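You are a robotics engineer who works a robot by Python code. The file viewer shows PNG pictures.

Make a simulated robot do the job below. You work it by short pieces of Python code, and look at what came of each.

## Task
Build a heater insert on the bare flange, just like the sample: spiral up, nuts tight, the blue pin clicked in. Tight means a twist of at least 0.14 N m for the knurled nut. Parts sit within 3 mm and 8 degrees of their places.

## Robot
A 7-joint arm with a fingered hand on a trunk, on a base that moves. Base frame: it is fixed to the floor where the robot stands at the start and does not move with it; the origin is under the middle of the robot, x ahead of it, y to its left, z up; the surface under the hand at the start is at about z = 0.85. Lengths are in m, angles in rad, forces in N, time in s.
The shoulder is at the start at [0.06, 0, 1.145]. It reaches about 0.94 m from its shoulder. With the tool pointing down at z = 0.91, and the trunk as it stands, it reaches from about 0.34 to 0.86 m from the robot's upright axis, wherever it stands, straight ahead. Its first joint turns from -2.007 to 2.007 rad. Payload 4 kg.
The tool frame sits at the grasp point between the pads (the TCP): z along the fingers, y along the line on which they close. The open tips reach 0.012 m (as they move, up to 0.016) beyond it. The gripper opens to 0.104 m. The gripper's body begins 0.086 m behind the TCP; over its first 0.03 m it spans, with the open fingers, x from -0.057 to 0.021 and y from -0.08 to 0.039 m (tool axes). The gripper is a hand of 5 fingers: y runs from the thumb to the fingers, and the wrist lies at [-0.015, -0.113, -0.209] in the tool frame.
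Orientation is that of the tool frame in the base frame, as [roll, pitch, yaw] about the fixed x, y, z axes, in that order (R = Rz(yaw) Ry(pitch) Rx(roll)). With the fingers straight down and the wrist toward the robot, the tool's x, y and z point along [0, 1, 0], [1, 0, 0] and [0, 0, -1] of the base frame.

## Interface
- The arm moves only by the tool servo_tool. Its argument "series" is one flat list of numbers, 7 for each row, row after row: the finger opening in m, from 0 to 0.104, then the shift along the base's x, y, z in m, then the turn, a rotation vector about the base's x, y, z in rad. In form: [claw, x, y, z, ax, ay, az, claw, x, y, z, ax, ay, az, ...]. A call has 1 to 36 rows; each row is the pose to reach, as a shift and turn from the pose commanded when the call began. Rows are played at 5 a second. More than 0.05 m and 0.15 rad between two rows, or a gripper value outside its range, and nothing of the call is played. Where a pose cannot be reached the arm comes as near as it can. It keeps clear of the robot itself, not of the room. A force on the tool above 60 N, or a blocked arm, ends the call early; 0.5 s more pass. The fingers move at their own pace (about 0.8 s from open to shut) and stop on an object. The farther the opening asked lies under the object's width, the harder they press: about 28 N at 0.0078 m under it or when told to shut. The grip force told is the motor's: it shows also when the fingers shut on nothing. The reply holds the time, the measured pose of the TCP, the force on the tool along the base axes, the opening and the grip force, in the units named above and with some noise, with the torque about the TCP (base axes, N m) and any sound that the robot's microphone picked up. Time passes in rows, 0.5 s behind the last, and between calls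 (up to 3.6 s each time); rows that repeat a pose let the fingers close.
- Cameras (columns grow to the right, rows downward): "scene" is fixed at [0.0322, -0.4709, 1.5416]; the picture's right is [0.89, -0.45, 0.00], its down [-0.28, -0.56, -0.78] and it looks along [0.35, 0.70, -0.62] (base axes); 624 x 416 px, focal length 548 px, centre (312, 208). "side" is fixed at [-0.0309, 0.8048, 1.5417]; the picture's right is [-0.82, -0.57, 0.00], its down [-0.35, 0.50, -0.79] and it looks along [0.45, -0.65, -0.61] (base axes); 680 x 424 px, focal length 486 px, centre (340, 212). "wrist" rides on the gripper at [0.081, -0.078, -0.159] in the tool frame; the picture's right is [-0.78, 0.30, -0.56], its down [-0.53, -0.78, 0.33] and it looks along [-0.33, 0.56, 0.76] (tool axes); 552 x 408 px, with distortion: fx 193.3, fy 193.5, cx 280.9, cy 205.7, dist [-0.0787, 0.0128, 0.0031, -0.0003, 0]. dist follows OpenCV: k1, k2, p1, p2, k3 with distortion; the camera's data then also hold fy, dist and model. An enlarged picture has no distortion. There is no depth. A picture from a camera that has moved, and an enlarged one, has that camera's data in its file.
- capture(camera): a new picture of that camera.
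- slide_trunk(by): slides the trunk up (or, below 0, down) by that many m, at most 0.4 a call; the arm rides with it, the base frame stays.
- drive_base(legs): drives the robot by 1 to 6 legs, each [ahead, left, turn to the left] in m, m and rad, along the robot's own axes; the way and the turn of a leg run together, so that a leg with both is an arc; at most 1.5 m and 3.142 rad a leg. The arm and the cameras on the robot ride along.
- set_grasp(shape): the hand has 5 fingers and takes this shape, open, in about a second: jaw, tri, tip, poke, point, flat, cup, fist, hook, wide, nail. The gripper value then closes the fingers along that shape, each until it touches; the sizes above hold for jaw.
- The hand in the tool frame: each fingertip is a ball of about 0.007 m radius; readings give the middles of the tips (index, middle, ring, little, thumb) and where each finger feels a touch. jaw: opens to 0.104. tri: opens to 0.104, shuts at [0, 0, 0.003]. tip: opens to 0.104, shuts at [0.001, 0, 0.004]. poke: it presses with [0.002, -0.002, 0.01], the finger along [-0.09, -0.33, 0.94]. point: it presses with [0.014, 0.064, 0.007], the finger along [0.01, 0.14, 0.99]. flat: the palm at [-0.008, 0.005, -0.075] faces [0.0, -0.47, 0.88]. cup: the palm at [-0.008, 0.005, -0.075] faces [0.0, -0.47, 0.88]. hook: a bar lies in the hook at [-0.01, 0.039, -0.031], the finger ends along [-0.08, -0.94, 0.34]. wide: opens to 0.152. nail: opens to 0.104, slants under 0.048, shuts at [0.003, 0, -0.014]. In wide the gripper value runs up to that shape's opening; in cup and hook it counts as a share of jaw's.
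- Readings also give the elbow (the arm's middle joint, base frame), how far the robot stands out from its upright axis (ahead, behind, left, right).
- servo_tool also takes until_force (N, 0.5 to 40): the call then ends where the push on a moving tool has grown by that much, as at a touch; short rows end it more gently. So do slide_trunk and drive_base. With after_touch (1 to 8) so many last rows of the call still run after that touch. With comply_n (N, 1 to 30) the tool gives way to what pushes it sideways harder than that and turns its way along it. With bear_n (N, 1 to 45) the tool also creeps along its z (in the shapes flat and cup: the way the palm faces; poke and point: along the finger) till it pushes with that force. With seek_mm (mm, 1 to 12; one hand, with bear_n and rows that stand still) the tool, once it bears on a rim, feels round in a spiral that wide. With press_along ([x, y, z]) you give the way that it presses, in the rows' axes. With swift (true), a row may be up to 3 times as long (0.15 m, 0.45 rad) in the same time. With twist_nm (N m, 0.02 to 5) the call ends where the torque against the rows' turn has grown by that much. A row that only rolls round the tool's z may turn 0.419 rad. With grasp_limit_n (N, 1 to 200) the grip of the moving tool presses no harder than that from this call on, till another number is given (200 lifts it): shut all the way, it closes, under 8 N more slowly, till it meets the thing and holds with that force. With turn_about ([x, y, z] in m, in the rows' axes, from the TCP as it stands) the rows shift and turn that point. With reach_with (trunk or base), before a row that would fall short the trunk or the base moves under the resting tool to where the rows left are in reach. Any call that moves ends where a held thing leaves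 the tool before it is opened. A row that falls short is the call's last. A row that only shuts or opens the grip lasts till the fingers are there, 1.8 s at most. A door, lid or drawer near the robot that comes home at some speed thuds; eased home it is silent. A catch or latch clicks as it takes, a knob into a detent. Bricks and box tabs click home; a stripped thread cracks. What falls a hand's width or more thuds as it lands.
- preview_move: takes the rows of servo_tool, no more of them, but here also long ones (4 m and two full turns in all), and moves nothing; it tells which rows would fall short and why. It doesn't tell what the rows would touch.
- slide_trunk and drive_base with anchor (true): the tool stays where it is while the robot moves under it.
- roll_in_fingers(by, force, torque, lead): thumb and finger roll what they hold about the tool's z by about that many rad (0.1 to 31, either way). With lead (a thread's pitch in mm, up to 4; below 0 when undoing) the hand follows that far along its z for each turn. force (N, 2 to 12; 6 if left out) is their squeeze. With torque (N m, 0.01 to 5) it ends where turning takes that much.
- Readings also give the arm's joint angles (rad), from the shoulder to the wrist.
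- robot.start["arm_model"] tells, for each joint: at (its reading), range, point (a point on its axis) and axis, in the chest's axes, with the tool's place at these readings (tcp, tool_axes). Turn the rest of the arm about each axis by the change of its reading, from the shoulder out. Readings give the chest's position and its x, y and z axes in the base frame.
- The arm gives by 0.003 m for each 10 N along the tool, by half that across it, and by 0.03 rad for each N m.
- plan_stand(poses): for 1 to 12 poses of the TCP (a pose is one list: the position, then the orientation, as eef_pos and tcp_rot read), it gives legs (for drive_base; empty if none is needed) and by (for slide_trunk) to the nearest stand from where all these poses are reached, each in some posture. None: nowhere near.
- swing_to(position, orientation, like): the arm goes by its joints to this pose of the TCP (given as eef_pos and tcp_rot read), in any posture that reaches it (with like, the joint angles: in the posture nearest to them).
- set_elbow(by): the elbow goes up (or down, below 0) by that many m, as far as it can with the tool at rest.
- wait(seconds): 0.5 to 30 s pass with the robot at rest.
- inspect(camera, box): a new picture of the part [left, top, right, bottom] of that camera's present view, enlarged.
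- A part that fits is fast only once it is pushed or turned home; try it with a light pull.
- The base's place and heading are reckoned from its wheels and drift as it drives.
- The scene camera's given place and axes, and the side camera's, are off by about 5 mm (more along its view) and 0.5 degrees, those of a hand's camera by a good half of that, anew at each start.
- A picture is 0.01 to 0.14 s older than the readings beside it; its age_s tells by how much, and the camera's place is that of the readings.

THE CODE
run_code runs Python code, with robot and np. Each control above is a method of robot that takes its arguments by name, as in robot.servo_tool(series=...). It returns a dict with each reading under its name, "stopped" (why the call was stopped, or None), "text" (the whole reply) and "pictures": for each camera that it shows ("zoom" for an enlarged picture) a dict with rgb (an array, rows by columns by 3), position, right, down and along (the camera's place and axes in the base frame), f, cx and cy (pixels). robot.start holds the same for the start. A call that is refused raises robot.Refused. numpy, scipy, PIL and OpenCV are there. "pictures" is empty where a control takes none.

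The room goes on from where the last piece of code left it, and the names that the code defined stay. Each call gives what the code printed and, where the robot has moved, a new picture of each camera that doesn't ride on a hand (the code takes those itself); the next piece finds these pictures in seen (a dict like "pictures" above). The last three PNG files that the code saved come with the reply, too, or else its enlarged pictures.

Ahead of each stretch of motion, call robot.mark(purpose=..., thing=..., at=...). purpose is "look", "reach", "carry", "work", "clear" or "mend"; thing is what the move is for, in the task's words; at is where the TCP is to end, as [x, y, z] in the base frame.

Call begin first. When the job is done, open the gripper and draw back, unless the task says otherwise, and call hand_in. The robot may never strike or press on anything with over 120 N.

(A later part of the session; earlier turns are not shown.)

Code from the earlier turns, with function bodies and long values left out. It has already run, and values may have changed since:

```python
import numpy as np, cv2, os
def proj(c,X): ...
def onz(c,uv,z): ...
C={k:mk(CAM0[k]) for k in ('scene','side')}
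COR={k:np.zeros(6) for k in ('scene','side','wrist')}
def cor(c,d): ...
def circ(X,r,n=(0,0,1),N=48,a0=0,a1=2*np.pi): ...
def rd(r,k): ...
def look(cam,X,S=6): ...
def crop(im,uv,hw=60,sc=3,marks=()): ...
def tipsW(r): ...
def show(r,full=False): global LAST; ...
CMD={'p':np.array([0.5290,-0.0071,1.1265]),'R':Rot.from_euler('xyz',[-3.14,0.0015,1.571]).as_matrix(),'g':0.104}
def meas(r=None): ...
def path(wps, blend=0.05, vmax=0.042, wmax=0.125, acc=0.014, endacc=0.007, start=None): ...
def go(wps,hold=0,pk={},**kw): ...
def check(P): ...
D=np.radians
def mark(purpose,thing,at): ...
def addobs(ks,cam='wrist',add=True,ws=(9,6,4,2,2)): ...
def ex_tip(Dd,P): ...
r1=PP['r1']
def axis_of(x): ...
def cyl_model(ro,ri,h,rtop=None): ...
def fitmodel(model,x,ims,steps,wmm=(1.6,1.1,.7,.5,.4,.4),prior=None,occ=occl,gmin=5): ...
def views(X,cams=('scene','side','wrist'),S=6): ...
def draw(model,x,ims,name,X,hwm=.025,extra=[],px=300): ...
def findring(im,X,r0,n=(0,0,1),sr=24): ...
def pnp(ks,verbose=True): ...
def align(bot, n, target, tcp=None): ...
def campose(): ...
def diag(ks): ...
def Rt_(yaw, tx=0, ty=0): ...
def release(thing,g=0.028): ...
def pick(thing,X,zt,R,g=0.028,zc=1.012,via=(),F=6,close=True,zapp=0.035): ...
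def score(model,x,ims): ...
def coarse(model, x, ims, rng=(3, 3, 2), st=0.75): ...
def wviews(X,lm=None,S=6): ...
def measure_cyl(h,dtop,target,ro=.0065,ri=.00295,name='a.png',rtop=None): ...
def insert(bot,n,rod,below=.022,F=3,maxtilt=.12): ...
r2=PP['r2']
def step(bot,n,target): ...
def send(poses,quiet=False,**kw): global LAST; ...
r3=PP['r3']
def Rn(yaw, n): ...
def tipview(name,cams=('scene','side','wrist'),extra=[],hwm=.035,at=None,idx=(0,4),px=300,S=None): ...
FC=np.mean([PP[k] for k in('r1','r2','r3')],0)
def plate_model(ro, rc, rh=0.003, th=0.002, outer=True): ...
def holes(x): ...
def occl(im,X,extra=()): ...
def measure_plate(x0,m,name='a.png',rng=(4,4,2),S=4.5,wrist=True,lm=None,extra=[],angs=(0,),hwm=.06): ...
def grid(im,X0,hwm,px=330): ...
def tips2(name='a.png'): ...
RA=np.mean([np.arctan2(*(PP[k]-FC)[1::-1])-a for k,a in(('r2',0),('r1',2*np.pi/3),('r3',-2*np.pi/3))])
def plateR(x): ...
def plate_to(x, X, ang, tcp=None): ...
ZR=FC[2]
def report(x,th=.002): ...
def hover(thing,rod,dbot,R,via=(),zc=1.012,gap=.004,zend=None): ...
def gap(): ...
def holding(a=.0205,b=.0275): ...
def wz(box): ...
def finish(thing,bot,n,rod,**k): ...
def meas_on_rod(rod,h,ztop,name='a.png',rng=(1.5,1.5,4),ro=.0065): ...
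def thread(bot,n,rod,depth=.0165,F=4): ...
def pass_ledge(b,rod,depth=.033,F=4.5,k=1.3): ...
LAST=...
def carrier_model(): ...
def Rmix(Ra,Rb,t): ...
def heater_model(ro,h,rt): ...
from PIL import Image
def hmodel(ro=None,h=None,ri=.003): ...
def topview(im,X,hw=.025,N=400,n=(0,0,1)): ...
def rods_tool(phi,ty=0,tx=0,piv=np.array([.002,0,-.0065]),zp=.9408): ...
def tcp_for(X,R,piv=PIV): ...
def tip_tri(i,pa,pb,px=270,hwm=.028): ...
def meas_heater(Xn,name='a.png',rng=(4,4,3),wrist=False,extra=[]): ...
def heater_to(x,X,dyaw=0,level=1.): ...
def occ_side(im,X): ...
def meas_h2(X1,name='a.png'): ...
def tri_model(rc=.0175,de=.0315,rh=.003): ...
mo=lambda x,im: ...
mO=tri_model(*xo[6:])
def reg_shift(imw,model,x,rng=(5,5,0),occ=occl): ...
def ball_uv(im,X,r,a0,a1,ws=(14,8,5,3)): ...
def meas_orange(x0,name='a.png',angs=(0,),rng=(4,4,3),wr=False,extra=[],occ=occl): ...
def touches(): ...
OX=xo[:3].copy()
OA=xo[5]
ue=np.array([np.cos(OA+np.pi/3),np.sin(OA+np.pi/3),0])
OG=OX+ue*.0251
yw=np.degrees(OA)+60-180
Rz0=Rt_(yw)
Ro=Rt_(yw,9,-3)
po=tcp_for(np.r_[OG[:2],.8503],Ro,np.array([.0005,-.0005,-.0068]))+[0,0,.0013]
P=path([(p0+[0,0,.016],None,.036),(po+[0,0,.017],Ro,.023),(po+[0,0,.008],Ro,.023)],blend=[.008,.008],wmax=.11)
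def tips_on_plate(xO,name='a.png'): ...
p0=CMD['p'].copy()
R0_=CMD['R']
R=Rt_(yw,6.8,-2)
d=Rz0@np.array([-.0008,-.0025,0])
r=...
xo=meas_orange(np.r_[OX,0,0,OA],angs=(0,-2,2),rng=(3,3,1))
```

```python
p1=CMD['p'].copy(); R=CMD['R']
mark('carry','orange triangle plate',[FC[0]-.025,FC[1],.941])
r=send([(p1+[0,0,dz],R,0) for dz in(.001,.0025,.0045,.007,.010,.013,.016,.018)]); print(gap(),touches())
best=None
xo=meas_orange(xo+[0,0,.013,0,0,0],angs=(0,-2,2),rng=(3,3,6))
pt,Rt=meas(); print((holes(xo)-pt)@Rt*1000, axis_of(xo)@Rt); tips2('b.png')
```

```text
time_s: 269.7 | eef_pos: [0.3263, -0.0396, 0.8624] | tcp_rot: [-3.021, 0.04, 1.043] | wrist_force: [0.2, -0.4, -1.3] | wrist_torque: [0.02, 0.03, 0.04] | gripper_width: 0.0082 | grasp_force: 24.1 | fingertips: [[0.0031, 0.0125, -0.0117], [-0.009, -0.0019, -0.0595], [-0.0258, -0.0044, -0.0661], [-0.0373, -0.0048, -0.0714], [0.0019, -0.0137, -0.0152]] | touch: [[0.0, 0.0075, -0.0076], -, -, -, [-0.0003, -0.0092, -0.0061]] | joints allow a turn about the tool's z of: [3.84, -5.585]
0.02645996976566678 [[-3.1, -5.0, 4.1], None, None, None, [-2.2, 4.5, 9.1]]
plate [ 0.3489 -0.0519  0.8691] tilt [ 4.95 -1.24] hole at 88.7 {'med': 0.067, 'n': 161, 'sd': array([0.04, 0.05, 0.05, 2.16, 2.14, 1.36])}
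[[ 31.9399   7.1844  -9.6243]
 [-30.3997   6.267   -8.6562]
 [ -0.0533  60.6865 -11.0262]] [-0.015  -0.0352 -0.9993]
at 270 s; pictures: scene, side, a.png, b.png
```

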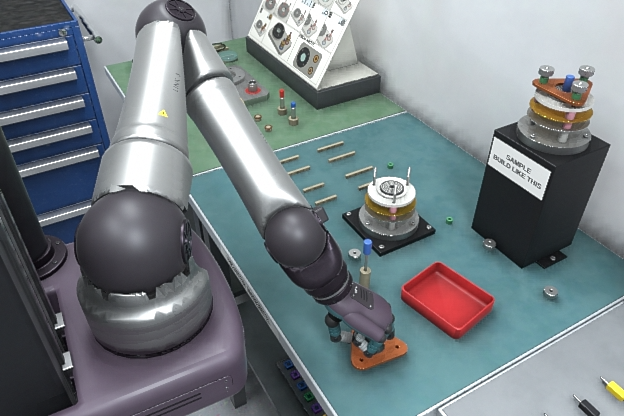

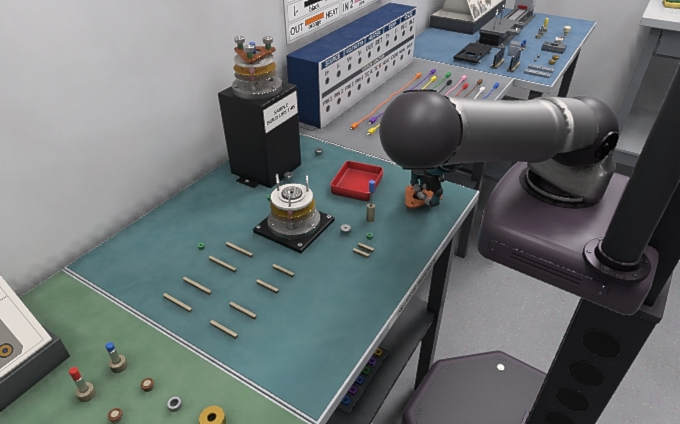

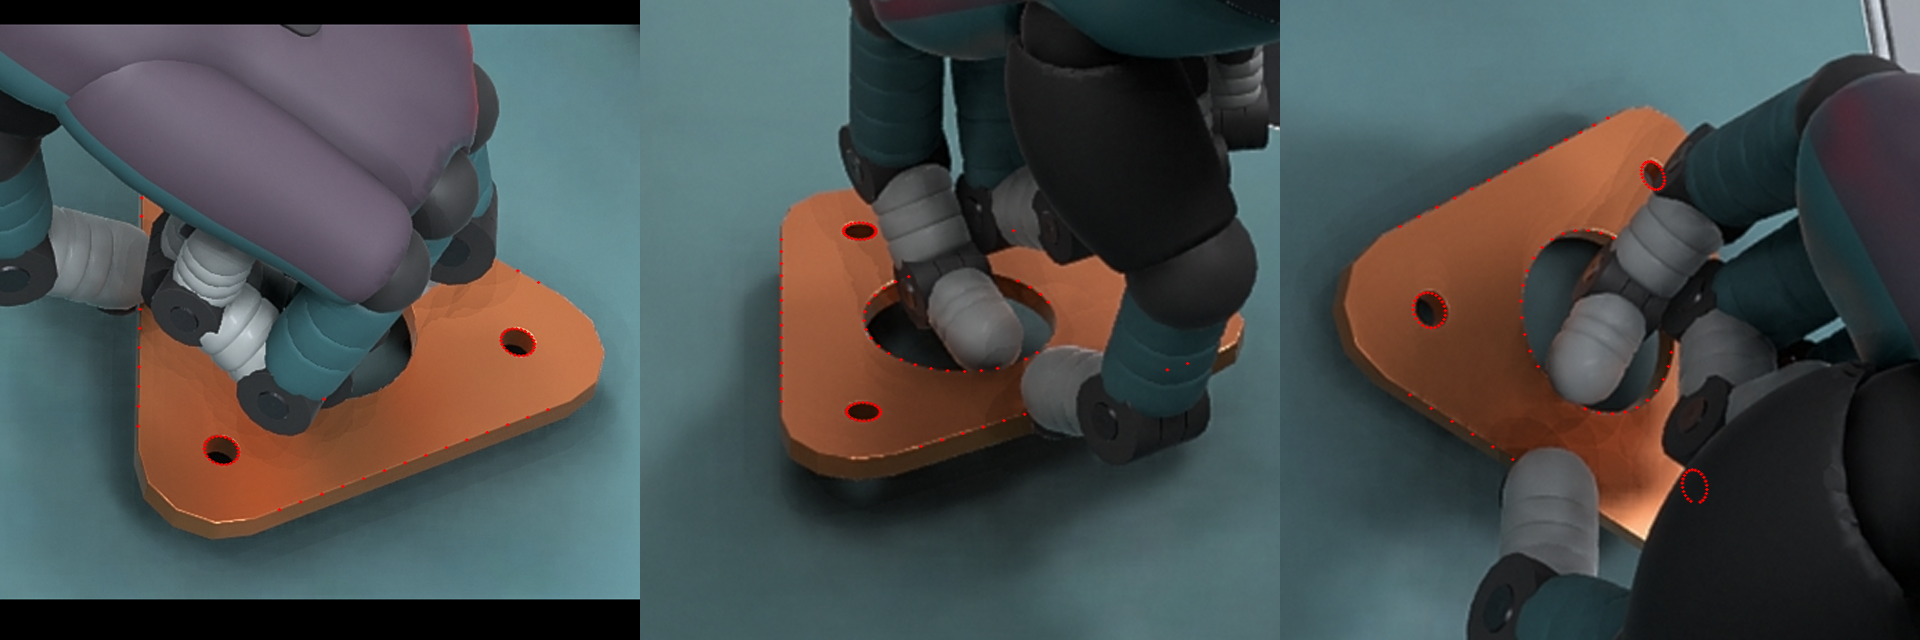

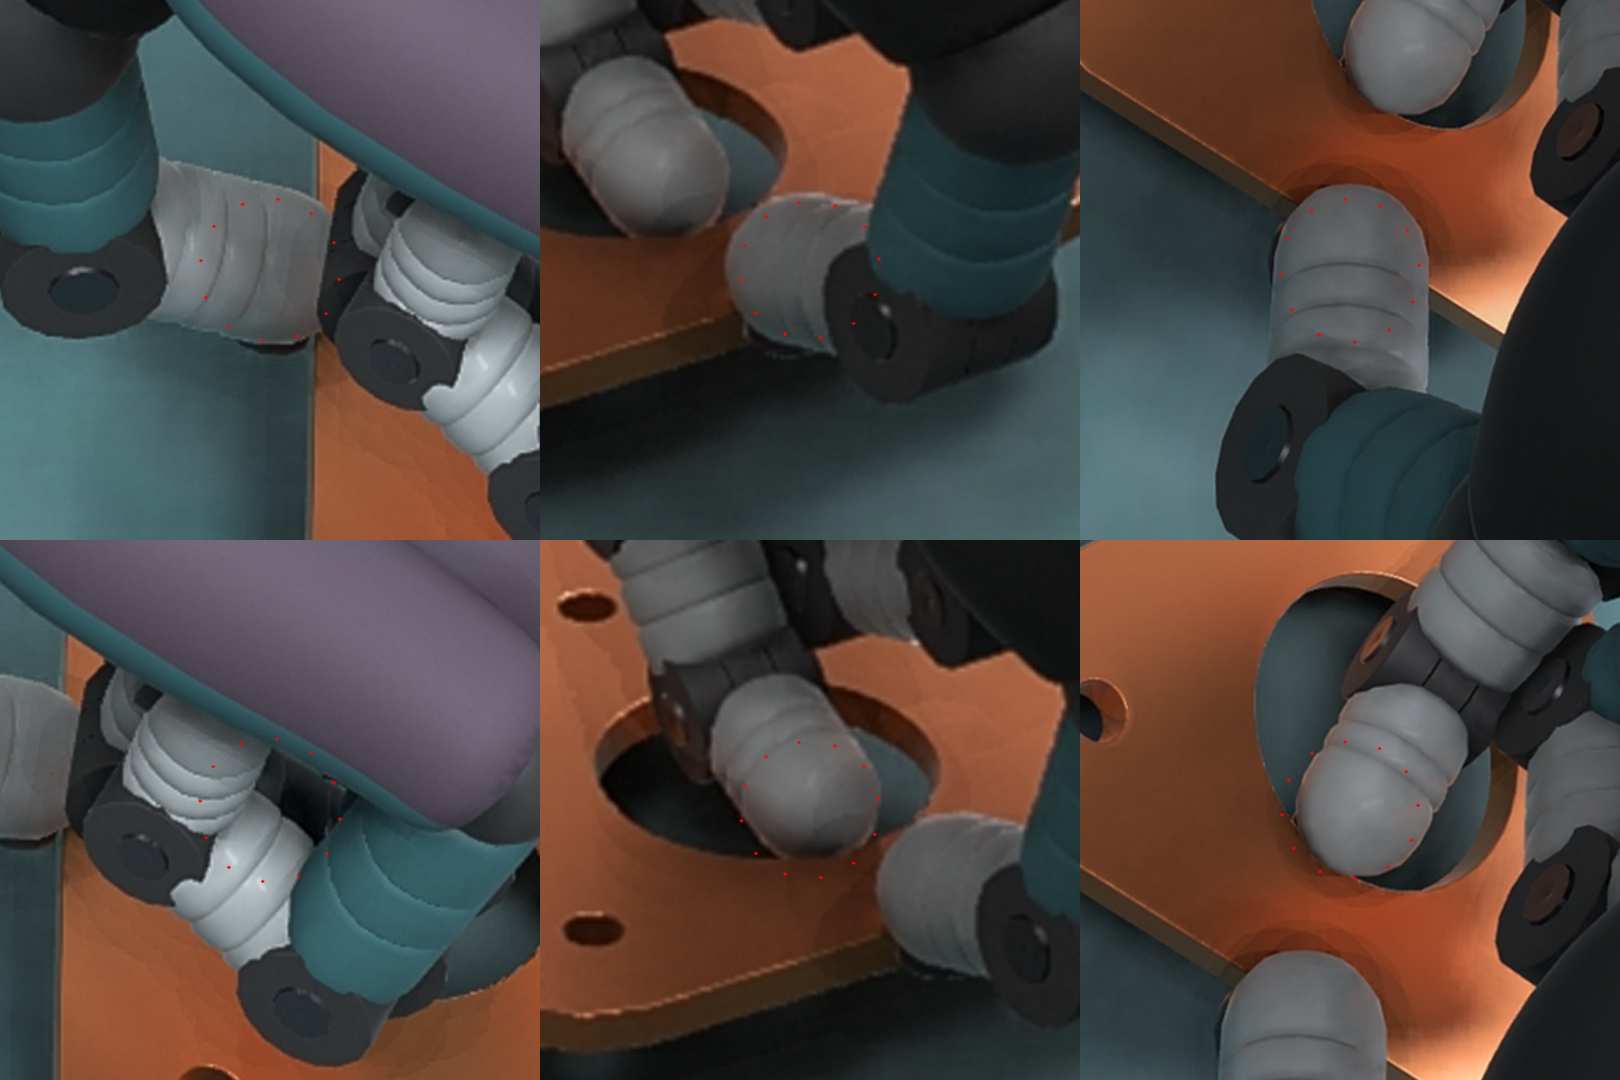

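```python
xq=xo.copy(); xq[5]-=D(120)
pe,Re=plate_to(xq,np.r_[FC[:2],ZR+.005+.005],RA); p0=CMD['p'].copy()
P=path([(p0+[.012,.005,.135],Rmix(CMD['R'],Re,.3),0),(pe+[0,0,.016],Re,0),(pe,Re,0)],blend=[.06,.012],vmax=.022,acc=.004,endacc=.003,wmax=.06)
t=check(P); print(t,len(P),pe)
for p,R_,g in P:
    c=p+R_@np.array([0,.025,-.005]); dd=np.linalg.norm(c[:2]-[.408,.069])
    if dd<.075: print(np.round(c,3),round(dd,3))
if 'every row' in t:
    mark('carry','orange triangle plate',pe-[0,0,.03]); r=send(P+[P[-1]]); print(gap(),touches())
    xo=meas_orange(np.r_[FC[:2],ZR+.010,0,0,RA],angs=(0,-3,3),rng=(4,4,3),extra=[circ(q,.0015,N=8) for q in(r1,r2,r3)]); report(xo,.005)
```

```text
every row is in reach 25 [0.5071 0.1826 0.9774]
[0.402 0.009 0.999] 0.06
[0.415 0.027 0.999] 0.043
[0.428 0.044 0.999] 0.032
[0.441 0.062 0.999] 0.034
[0.455 0.08  0.999] 0.048
[0.468 0.097 0.998] 0.066
time_s: 271.1 | eef_pos: [0.3289, -0.0386, 0.8853] | tcp_rot: [-3.028, 0.034, 1.073] | wrist_force: [0.0, 0.0, -0.9] | wrist_torque: [0.03, 0.0, 0.02] | gripper_width: 0.0 | grasp_force: 19.7 | fingertips: [[0.0053, 0.0051, -0.0125], [-0.0094, -0.0037, -0.0471], [-0.025, -0.0068, -0.0562], [-0.0361, -0.008, -0.0618], [0.0027, -0.0073, -0.0143]] | joints allow a turn about the tool's z of: [0.349, -6.283] | stopped in row 5: the held thing left the tool; the commanded pose is now the measured one
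0.012796874618437114 None
plate [0.5285 0.1805 0.9824] tilt [0.59 2.41] hole at -1.75 {'med': 0.226, 'n': 71, 'sd': array([0.09, 0.09, 0.08, 3.2 , 2.72, 2.51])}
Traceback (most recent call last):
  File "code122", line 10, in <module>
    xo=meas_orange(np.r_[FC[:2],ZR+.010,0,0,RA],angs=(0,-3,3),rng=(4,4,3),extra=[circ(q,.0015,N=8) for q in(r1,r2,r3)]); report(xo,.005)
  File "code110", line 14, in meas_orange
    draw(mO,x,ims+[iw],name,x[:3],hwm=.06,extra=extra,px=320); return x
    ~~~~^^^^^^^^^^^^^^^^^^^^^^^^^^^^^^^^^^^^^^^^^^^^^^^^^^^^^
  File "code19", line 50, in draw
    hw=im.c['f']*hwm/np.linalg.norm(im.c['p']-X); Q=model(x,im)[0]; Q=Q[~occl(im,Q)]
       ^^^^
AttributeError: 'NoneType' object has no attribute 'c'
at 271 s; pictures: scene, side, 1026_zoom.png, 1027_zoom.png
```

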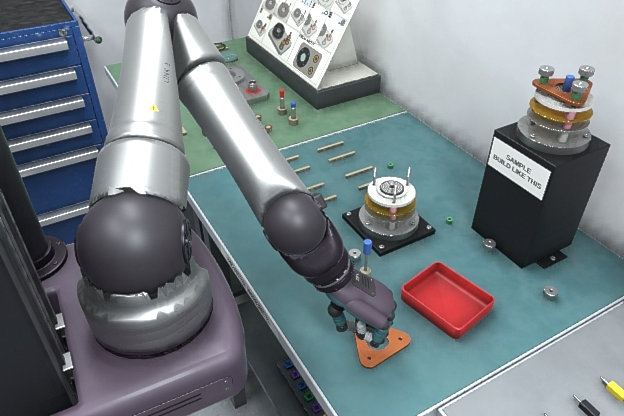

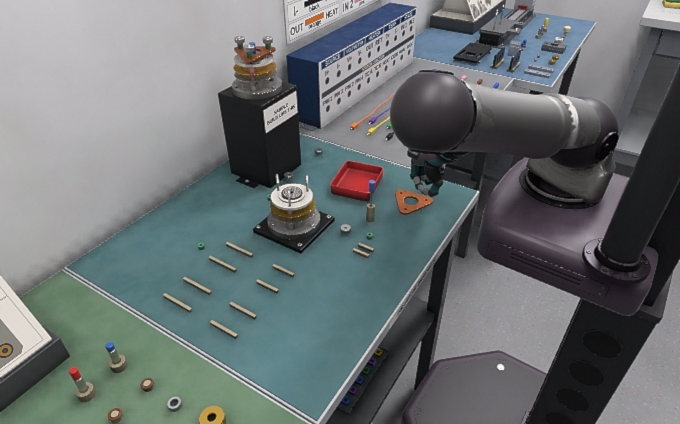

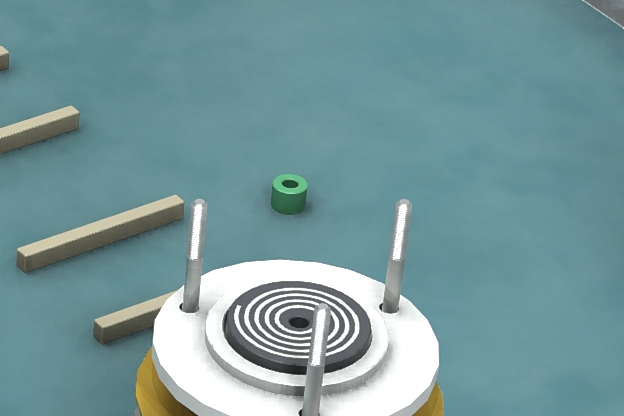

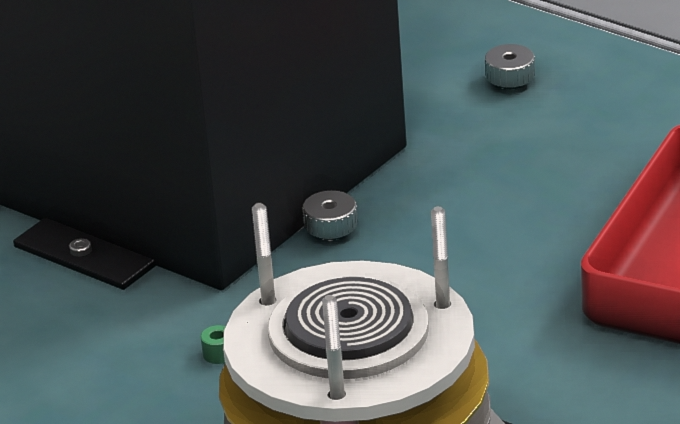

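```python
def meas_orange(x0,name='a.png',angs=(0,),rng=(4,4,3),wr=False,extra=[],occ=occl):
    ims=views(x0[:3],cams=('scene','side'),S=5.5); best=None
    for da in angs:
        x=np.array(x0,float); x[5]+=D(da); x=coarse(mO,x,ims,rng,1.)
        x,info=fitmodel(mO,x,ims,[1e-3]*3+[.025]*3,wmm=(2.5,1.8,1.2,.8,.5,.4,.4),occ=occ); sc=score(mO,x,ims)
        if best is None or sc>best[0]: best=(sc,x,info)
    _,x,info=best; print('plate',x[:3],'tilt',np.round(np.degrees(np.arctan(x[3:5])),2),'hole at',round(np.degrees(x[5]),2),info)
    iw=look('wrist',x[:3],S=2.6)
    draw(mO,x,ims+([iw] if iw else []),name,x[:3],hwm=.06,extra=extra,px=320); return x
cs=cor(C['side'],COR['side']); X0=onz(cs,np.array([411.5,201.5]),.8555); print(X0)
xo=meas_orange(np.r_[X0,0,0,D(105)],angs=(-12,-8,-4,0,4,8,12),rng=(5,5,0))
for q in ((200,214),(333,415)): print(onz(cor(C['scene'],COR['scene']),np.array(q,float),.85))
print(LAST['text']); print([(j['range']) for j in robot.start['arm_model']['joints']] if 'joints' in robot.start['arm_model'] else robot.start['arm_model'])
```

```text
[ 0.3619 -0.0382  0.8555]
plate [ 0.3645 -0.0406  0.8555] tilt [0.02 0.06] hole at 98.17 {'med': 0.067, 'n': 235, 'sd': array([0.04, 0.04, 0.04, 1.47, 1.64, 1.17])}
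[0.2201 0.3879 0.85  ]
[ 0.2451 -0.1158  0.85  ]
time_s: 271.1
eef_pos: [0.3289, -0.0386, 0.8853]
tcp_rot: [-3.028, 0.034, 1.073]
wrist_force: [0.0, 0.0, -0.9]
wrist_torque: [0.03, 0.0, 0.02]
gripper_width: 0.0
grasp_force: 19.7
shape: nail
fingertips: [[0.0053, 0.0051, -0.0125], [-0.0094, -0.0037, -0.0471], [-0.025, -0.0068, -0.0562], [-0.0361, -0.008, -0.0618], [0.0027, -0.0073, -0.0143]]
joint angles: [-1.162, 1.213, -1.222, 2.592, -0.908, -0.792, 1.899]
elbow: [0.1913, 0.2998, 1.2709]
joints allow a turn about the tool's z of: [0.349, -6.283]
trunk travel left (down, up): [-0.73, 0.26]
robot x, y, heading: [0.0024, 0.0024, -0.002]
stands out: [0.382, 0.276, 0.378, 0.276]
chest position: [0.0002, 0.003, 1.1468]
chest axes: [[1.0, 0.0, -0.0012], [0.0, 1.0, -0.0017], [0.0012, 0.0017, 1.0]]
stopped in row 5: the held thing left the tool; the commanded pose is now the measured one
{'at': [0.01065, 0.12374, -0.05812, 1.91323, 0.10542, 0.46234, -0.14469], 'range': [[-1.95477, 1.95477], [-0.31416, 2.70526], [-2.56563, 2.56563], [0.03491, 2.6529], [-2.86234, 2.86234], [-2.00713, 2.00713], [-3.00197, 3.00197]], 'point': [[0.059, -0.0006, -0.0998], [0.0589, -0.0007, 0.0002], [0.0717, -0.0009, 0.1044], [0.1017, -0.0014, 0.3475], [0.2016, -0.0085, 0.2973], [0.4138, -0.0237, 0.1906], [0.4559, -0.0237, 0.1348]], 'axis': [[0.001, 0.0006, -1.0], [0.0107, 0.9999, 0.0006], [0.1224, -0.0019, 0.9925], [0.0683, 0.9976, -0.0065], [0.8916, -0.064, -0.4483], [0.1151, 0.9895, 0.0876], [0.6027, 0.0006, -0.798]], 'slides': [False, False, False, False, False, False, False], 'tcp': [0.5274, -0.0086, -0.0185], 'tool_axes': [[0.0001, 1.0, 0.0008], [1.0, -0.0001, 0.001], [0.001, 0.0008, -1.0]]}
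at 271 s; pictures: a.png
```

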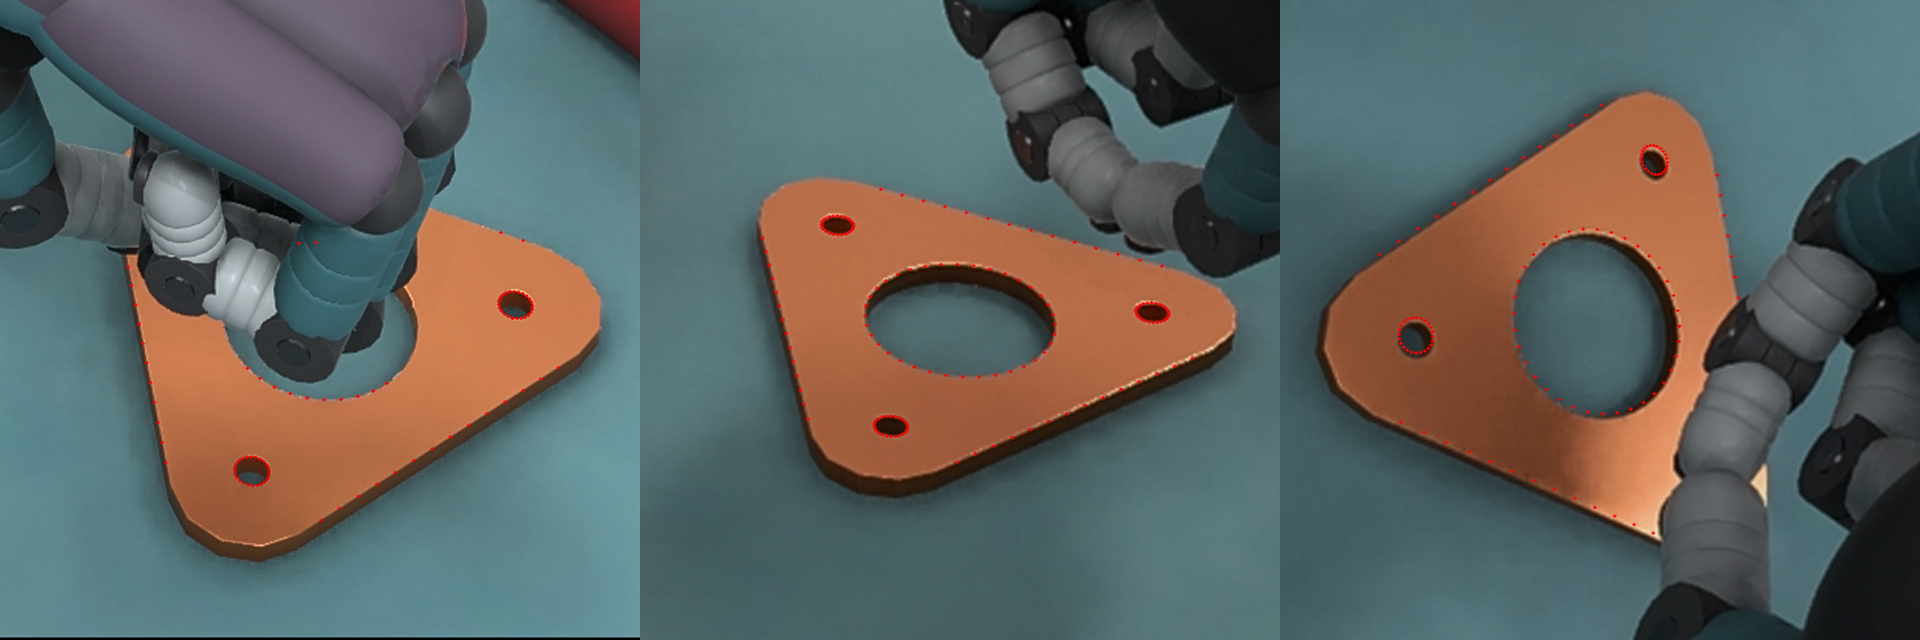

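```python
OX=xo[:3].copy(); OA=xo[5]; u=np.array([np.cos(OA),np.sin(OA),0]); OG=OX+u*.0095
yw=np.degrees(OA)-180; Rz0=Rt_(yw); Ro=Rt_(yw,0,0)
po=np.r_[OG[:2],.861]+Rz0@np.array([-.0005,0,0])
p0=CMD['p'].copy()
P=path([((p0+po)/2*[1,1,0]+[0,0,.888],Rmix(CMD['R'],Ro,.5),.06),(po+[0,0,.016],Ro,.100)],blend=[.02],wmax=.12)
t=check(P); print(t,len(P))
if 'every row' in t:
    mark('mend','orange triangle plate',po); r=send(P,grasp_limit_n=10)
    LAST=robot.set_grasp(shape='tri'); CMD['g']=.104; show(LAST); print(rd(LAST,'joint angles'))
    tipview('a.png',hwm=.07,idx=(0,1,4),px=320); tips2('b.png')
```

```text
every row is in reach 13
time_s: 274.3 | eef_pos: [0.3607, -0.0302, 0.879] | tcp_rot: [3.138, -0.001, 0.143] | wrist_force: [0.5, -0.5, -0.7] | wrist_torque: [0.01, 0.01, 0.01] | gripper_width: 0.0952 | grasp_force: 0.0 | fingertips: [[-0.0005, 0.0532, 0.0037], [-0.0089, -0.0038, -0.0487], [-0.025, -0.0068, -0.0562], [-0.0361, -0.008, -0.0618], [-0.0005, -0.0579, 0.0018]] | joints allow a turn about the tool's z of: [2.967, -0.349]
time_s: 275.2 | eef_pos: [0.3606, -0.0301, 0.8789] | tcp_rot: [3.138, 0.0, 0.146] | wrist_force: [0.3, -0.7, -0.4] | wrist_torque: [0.01, -0.01, 0.02] | gripper_width: 0.0959 | grasp_force: 0.0 | fingertips: [[0.008, 0.0574, 0.0034], [-0.0068, 0.0556, 0.0037], [-0.025, -0.0068, -0.0562], [-0.0361, -0.008, -0.0618], [0.0004, -0.0591, 0.0016]]
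[-0.747  0.712 -0.496  2.297 -0.798  0.452  2.527]
at 278 s; pictures: scene, side, a.png, b.png
```

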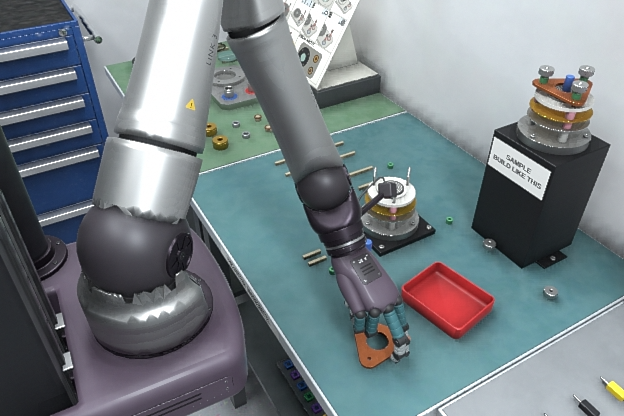

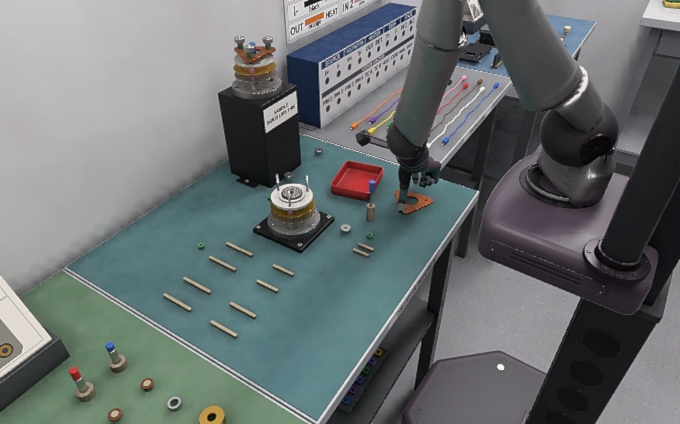

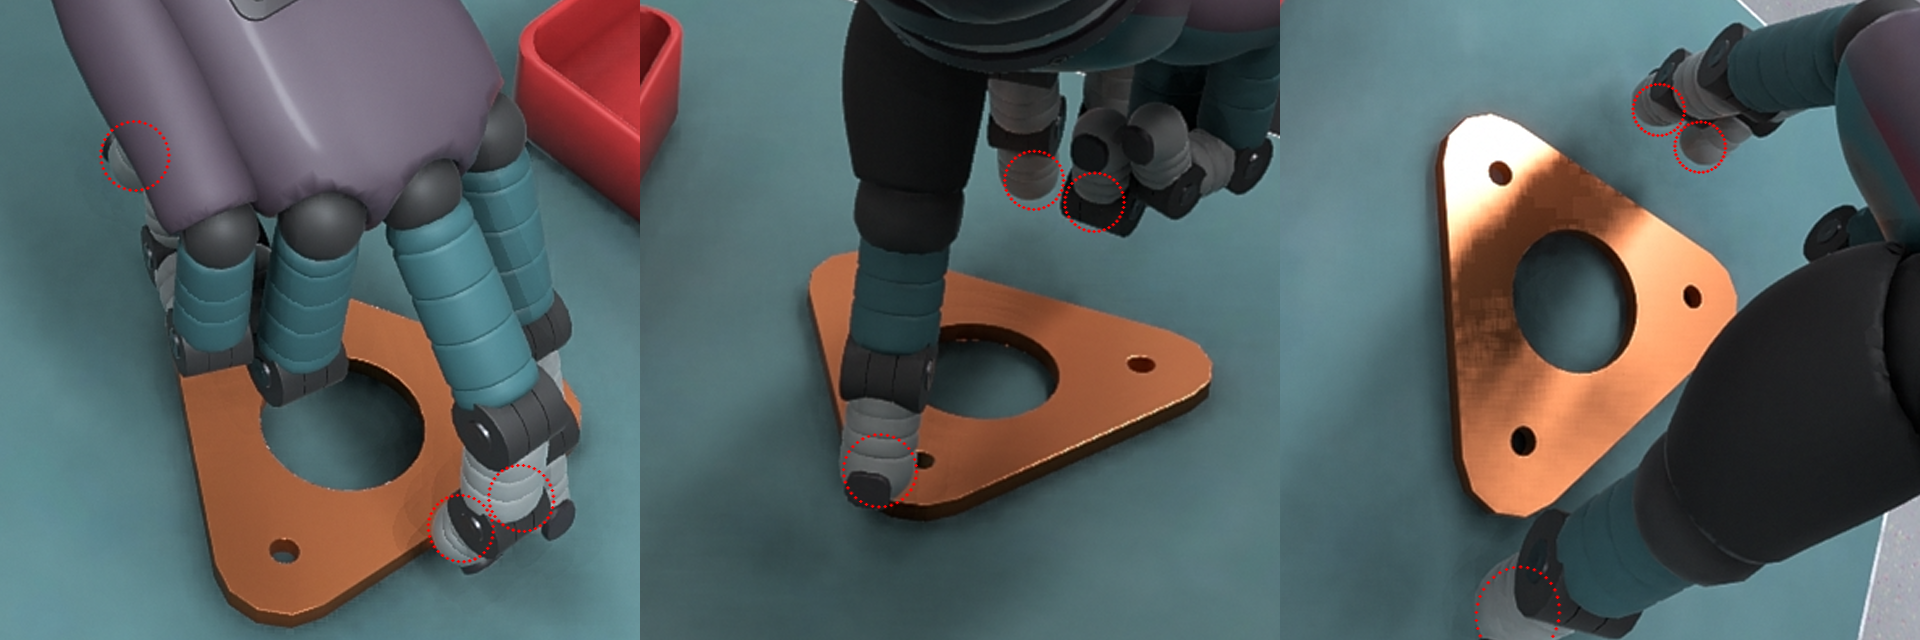

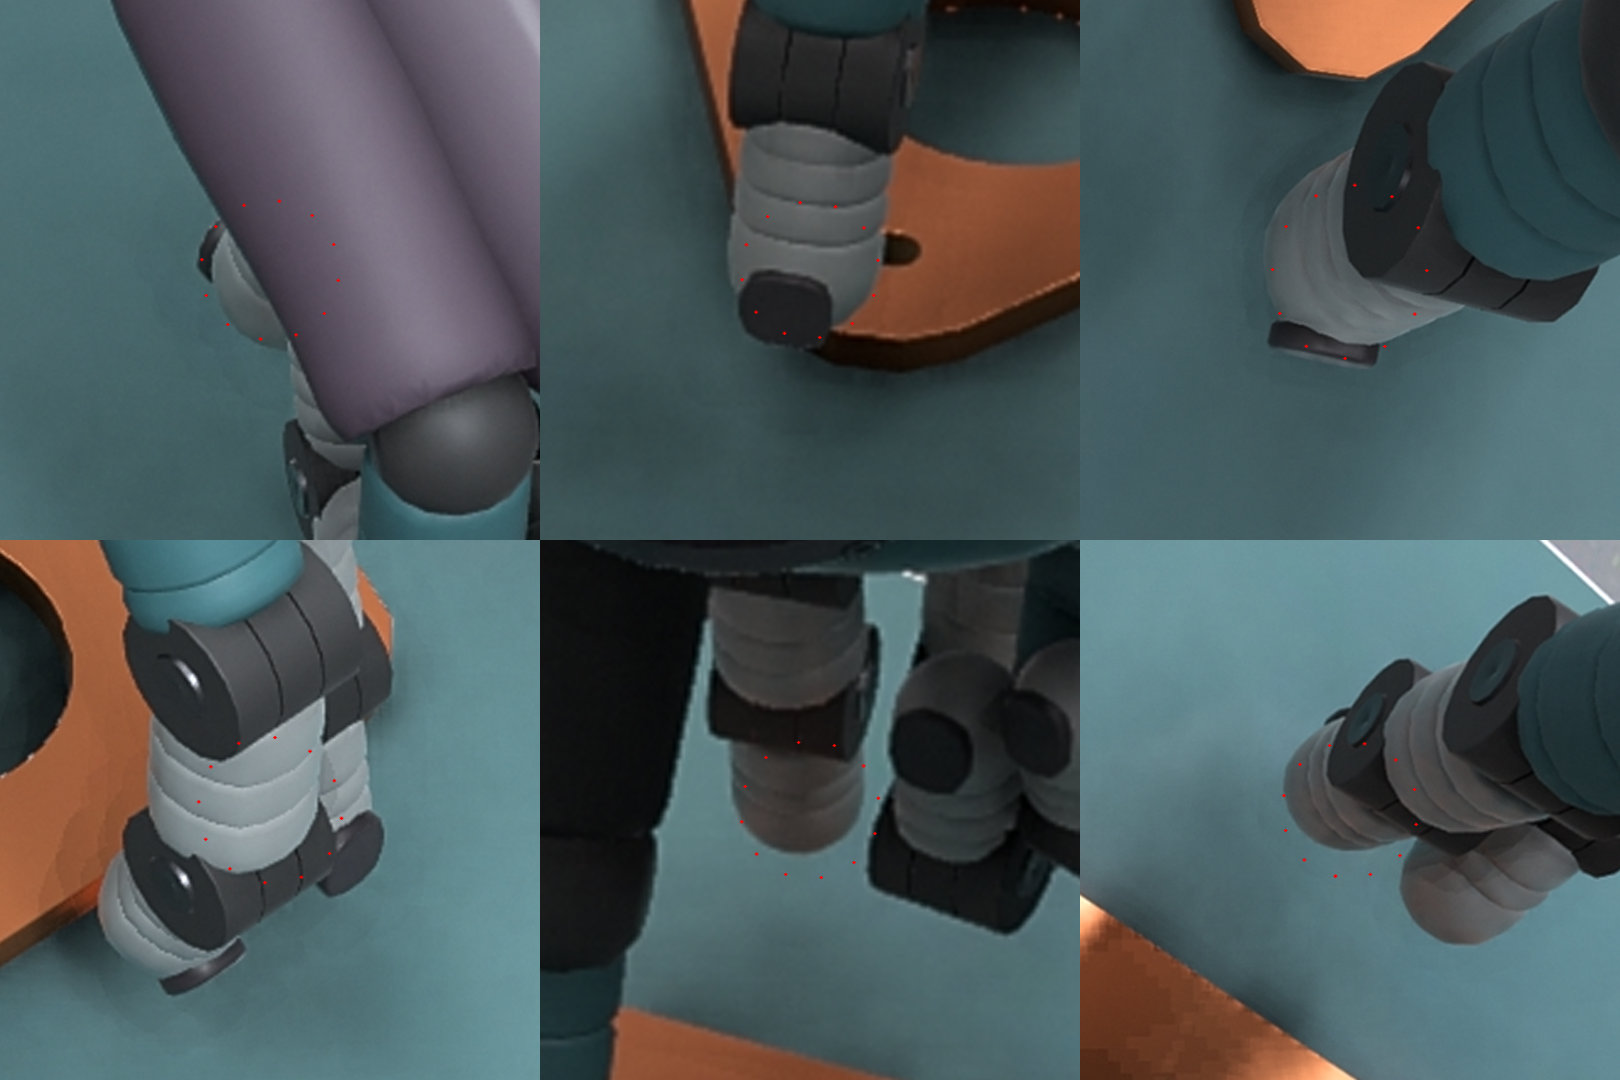

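```python
LAST=robot.wait(seconds=0.5) if False else LAST
th=tip_tri(4,(290,268),(805-540,256)); print('thumb',np.round((th-OX)@Rz0*1000,2))
T=tipsW(LAST); print('readings',np.round((T[[4,0,1]]-OX)@Rz0*1000,2))
imw=look('wrist',OG+[0,0,.012],S=2.2); xO=np.r_[OX,0,0,OA]; dsh=reg_shift(imw,mO,xO,occ=lambda im,X:np.zeros(len(X),bool))
cs_=[]
for i,r_,a0,a1 in((4,.0078,110,250),(0,.0064,70,220),(1,.0064,40,220)):
    uv,e,c_=ball_uv(imw,T[i]+dsh,r_,a0,a1,ws=(8,5,4,3)); cs_.append(c_); print(i,round(e,2),np.round((onz(imw.c,uv,T[i][2]+dsh[2])-dsh-OX)@Rz0*1000,2))
Xc=OG+dsh+[0,0,.012]; hw=imw.c['f']*.08/np.linalg.norm(imw.c['p']-Xc)
Image.fromarray(crop(imw,proj(imw.c,Xc),hw,450/hw,[proj(imw.c,mO(xO,imw)[0]+dsh)]+cs_)).save('a.png')
```

```text
4 real [0.3539 0.0272 0.8777] minus reading mm [ 1.47 -1.2   0.57] [0.19 0.19]
thumb [ -0.86 -68.6  -22.14]
readings [[ -2.14 -69.99 -21.57]
 [  5.86  46.49 -20.19]
 [ -8.94  44.74 -19.88]]
apparent shift mm [-0.83  0.05 -0.23] {'med': 0.066, 'n': 148, 'sd': array([0.08, 0.1 , 0.19])}
4 0.18 [ -0.89 -68.55 -21.57]
0 0.13 [  7.61  49.01 -20.19]
1 0.17 [ -9.05  47.96 -19.88]
at 280 s; pictures: a.png
```

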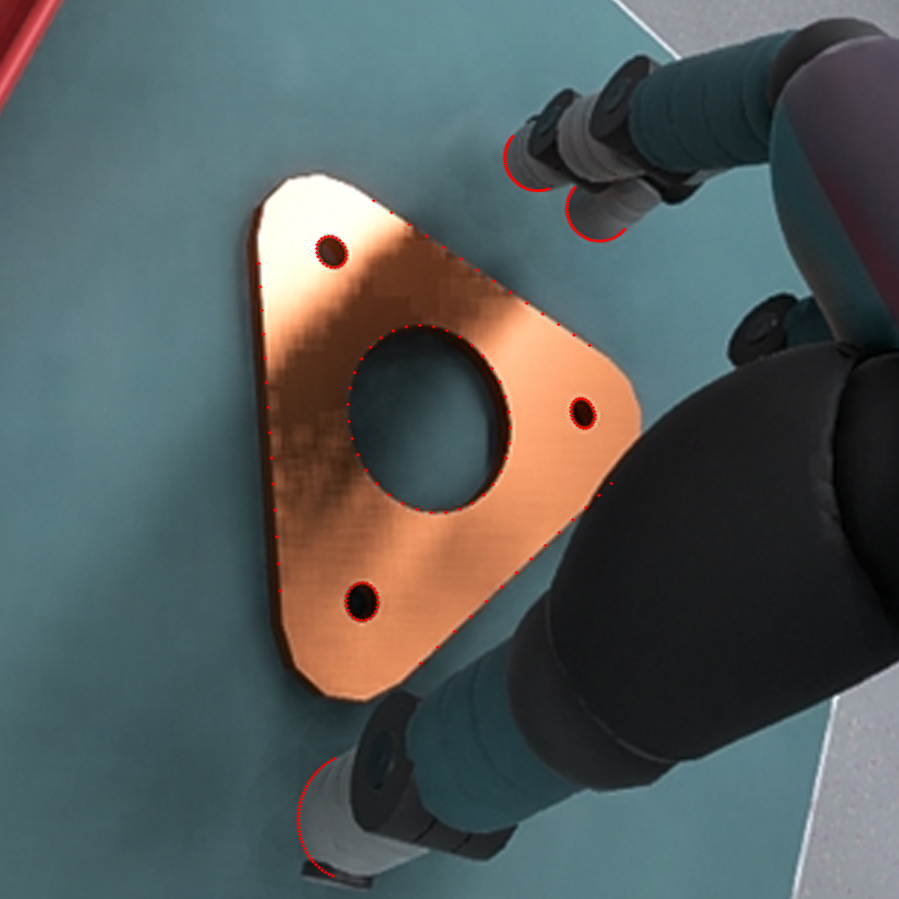

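```python
p0=CMD['p'].copy(); R=Rt_(yw,-.3,0); d=Rz0@np.array([.0008,0,0])
mark('reach','orange triangle plate',p0+d-[0,0,.018])
r=send([(p0+d*f-[0,0,dz],R,g) for f,dz,g in((.5,.003,.1),(1,.008,.094),(1,.012,.094),(1,.0148,.094),(1,.0165,.094),(1,.0175,.094),(1,.0185,.094),(1,.0195,.094),(1,.0205,.094))],until_force=2.5)
print(touches(),CMD['p']); tips2('b.png')
```

```text
time_s: 282.2 | eef_pos: [0.3614, -0.0309, 0.8637] | tcp_rot: [3.135, 0.001, 0.147] | wrist_force: [0.0, -0.9, 0.2] | wrist_torque: [0.01, -0.01, -0.01] | gripper_width: 0.0944 | grasp_force: 0.1 | fingertips: [[0.0089, 0.0533, 0.004], [-0.0085, 0.0536, 0.0035], [-0.0249, -0.0064, -0.0544], [-0.0361, -0.008, -0.0618], [-0.0004, -0.0555, 0.0032]] | joints allow a turn about the tool's z of: [2.967, -0.349] | stopped in row 7: the force on the tool changed by as much as was asked; the commanded pose now lies on the row's line, as far along as the tool got
None [ 0.3634 -0.0311  0.8637]
at 282 s; pictures: scene, side, b.png
```

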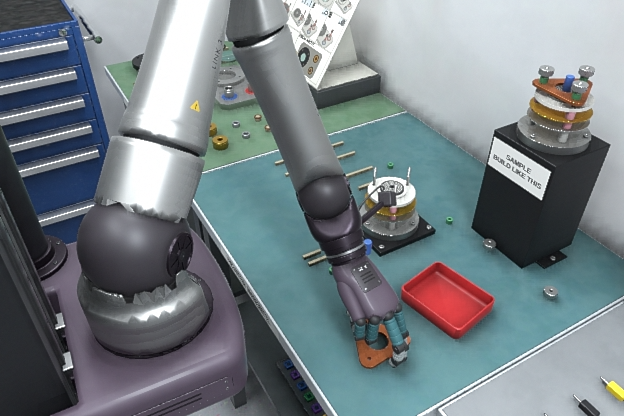

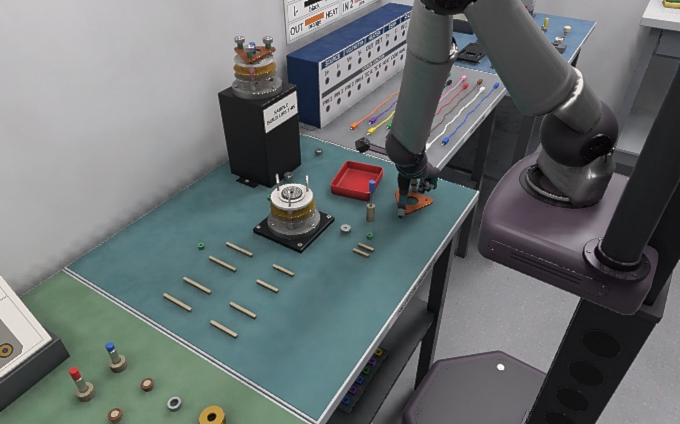

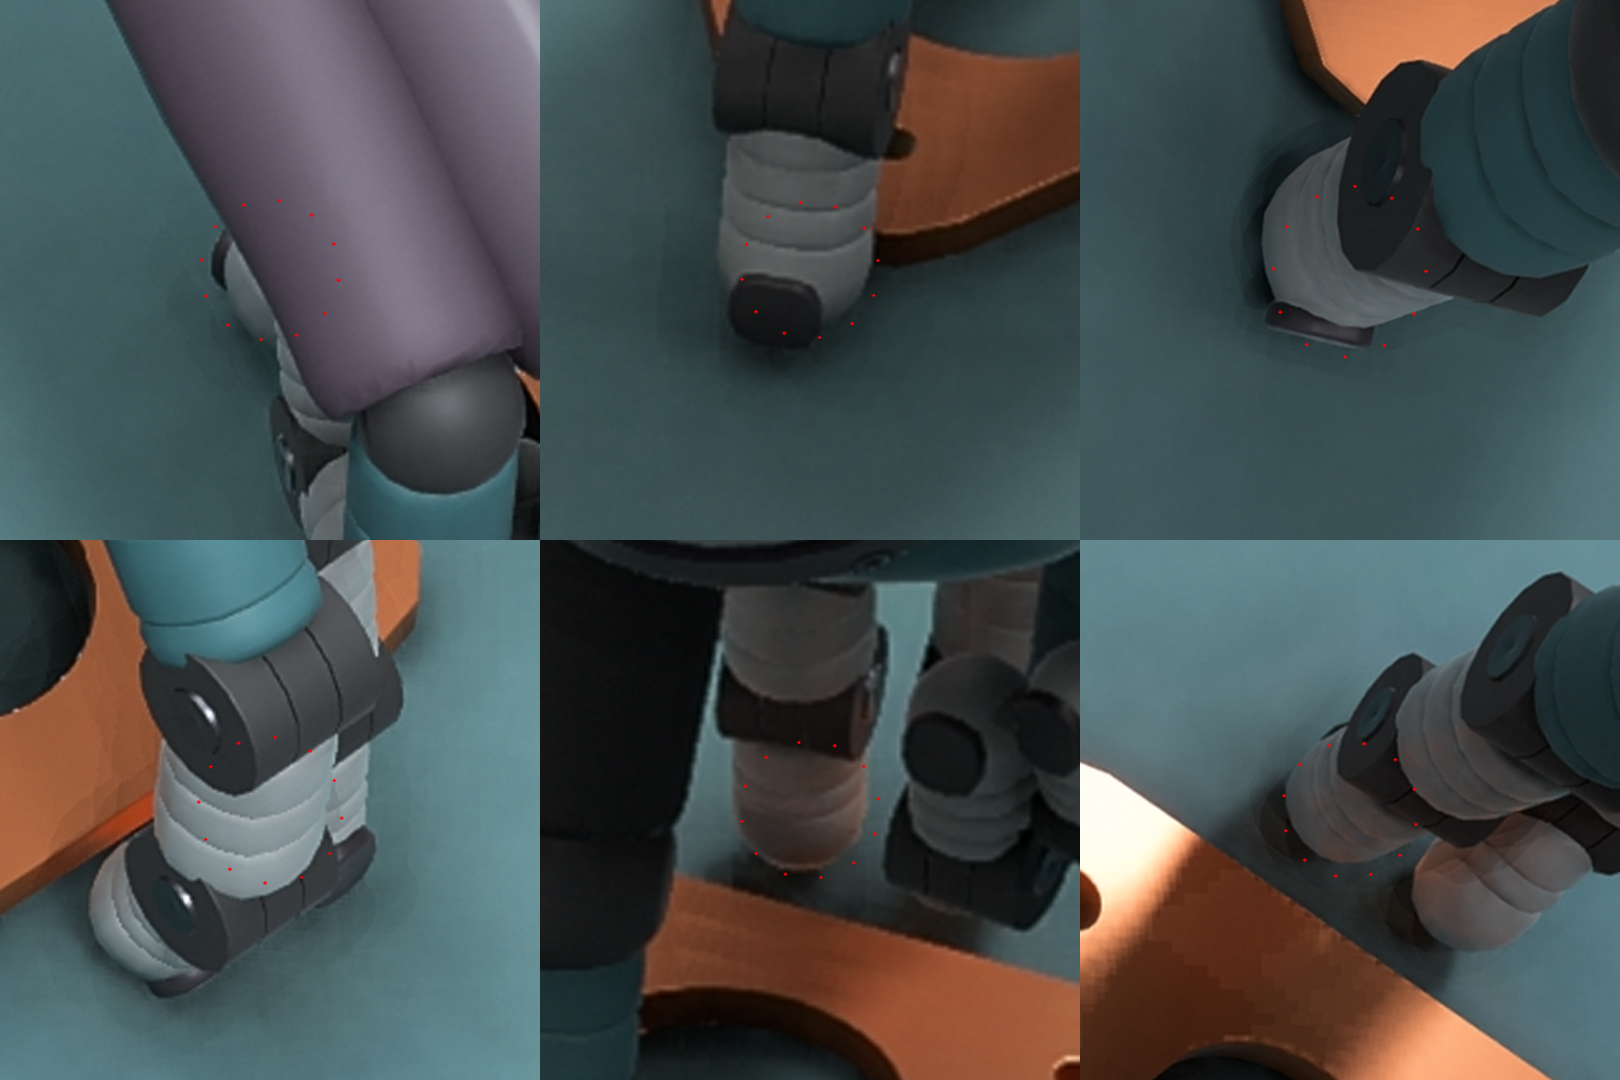

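```python
p0=CMD['p'].copy(); R=CMD['R']
r=send([(p0-[0,0,dz],R,.094) for dz in(.0006,.0012,.0018,.0018,.0018)],bear_n=2,press_along=[0,0,-1])
print(touches(),CMD['p']); tips2('b.png')
```

```text
time_s: 283.4 | eef_pos: [0.3644, -0.0304, 0.86] | tcp_rot: [3.131, 0.0, 0.146] | wrist_force: [-0.9, 1.1, 2.9] | mean force: [0.35, 0.29, 3.12] | wrist_torque: [-0.06, -0.02, -0.05] | gripper_width: 0.0936 | grasp_force: 0.2 | fingertips: [[0.0089, 0.0533, 0.004], [-0.0085, 0.0536, 0.0035], [-0.0249, -0.0064, -0.0544], [-0.0361, -0.008, -0.0618], [-0.0004, -0.0555, 0.0032]] | touch: [-, [-0.0109, 0.0565, 0.0124], -, -, [0.0005, -0.0555, 0.0098]] | joints allow a turn about the tool's z of: [2.967, -0.349]
[None, [-2.4, 2.9, 8.9], None, None, [0.9, 0.0, 6.6]] [ 0.3634 -0.0311  0.8594]
at 283 s; pictures: scene, side, b.png
```

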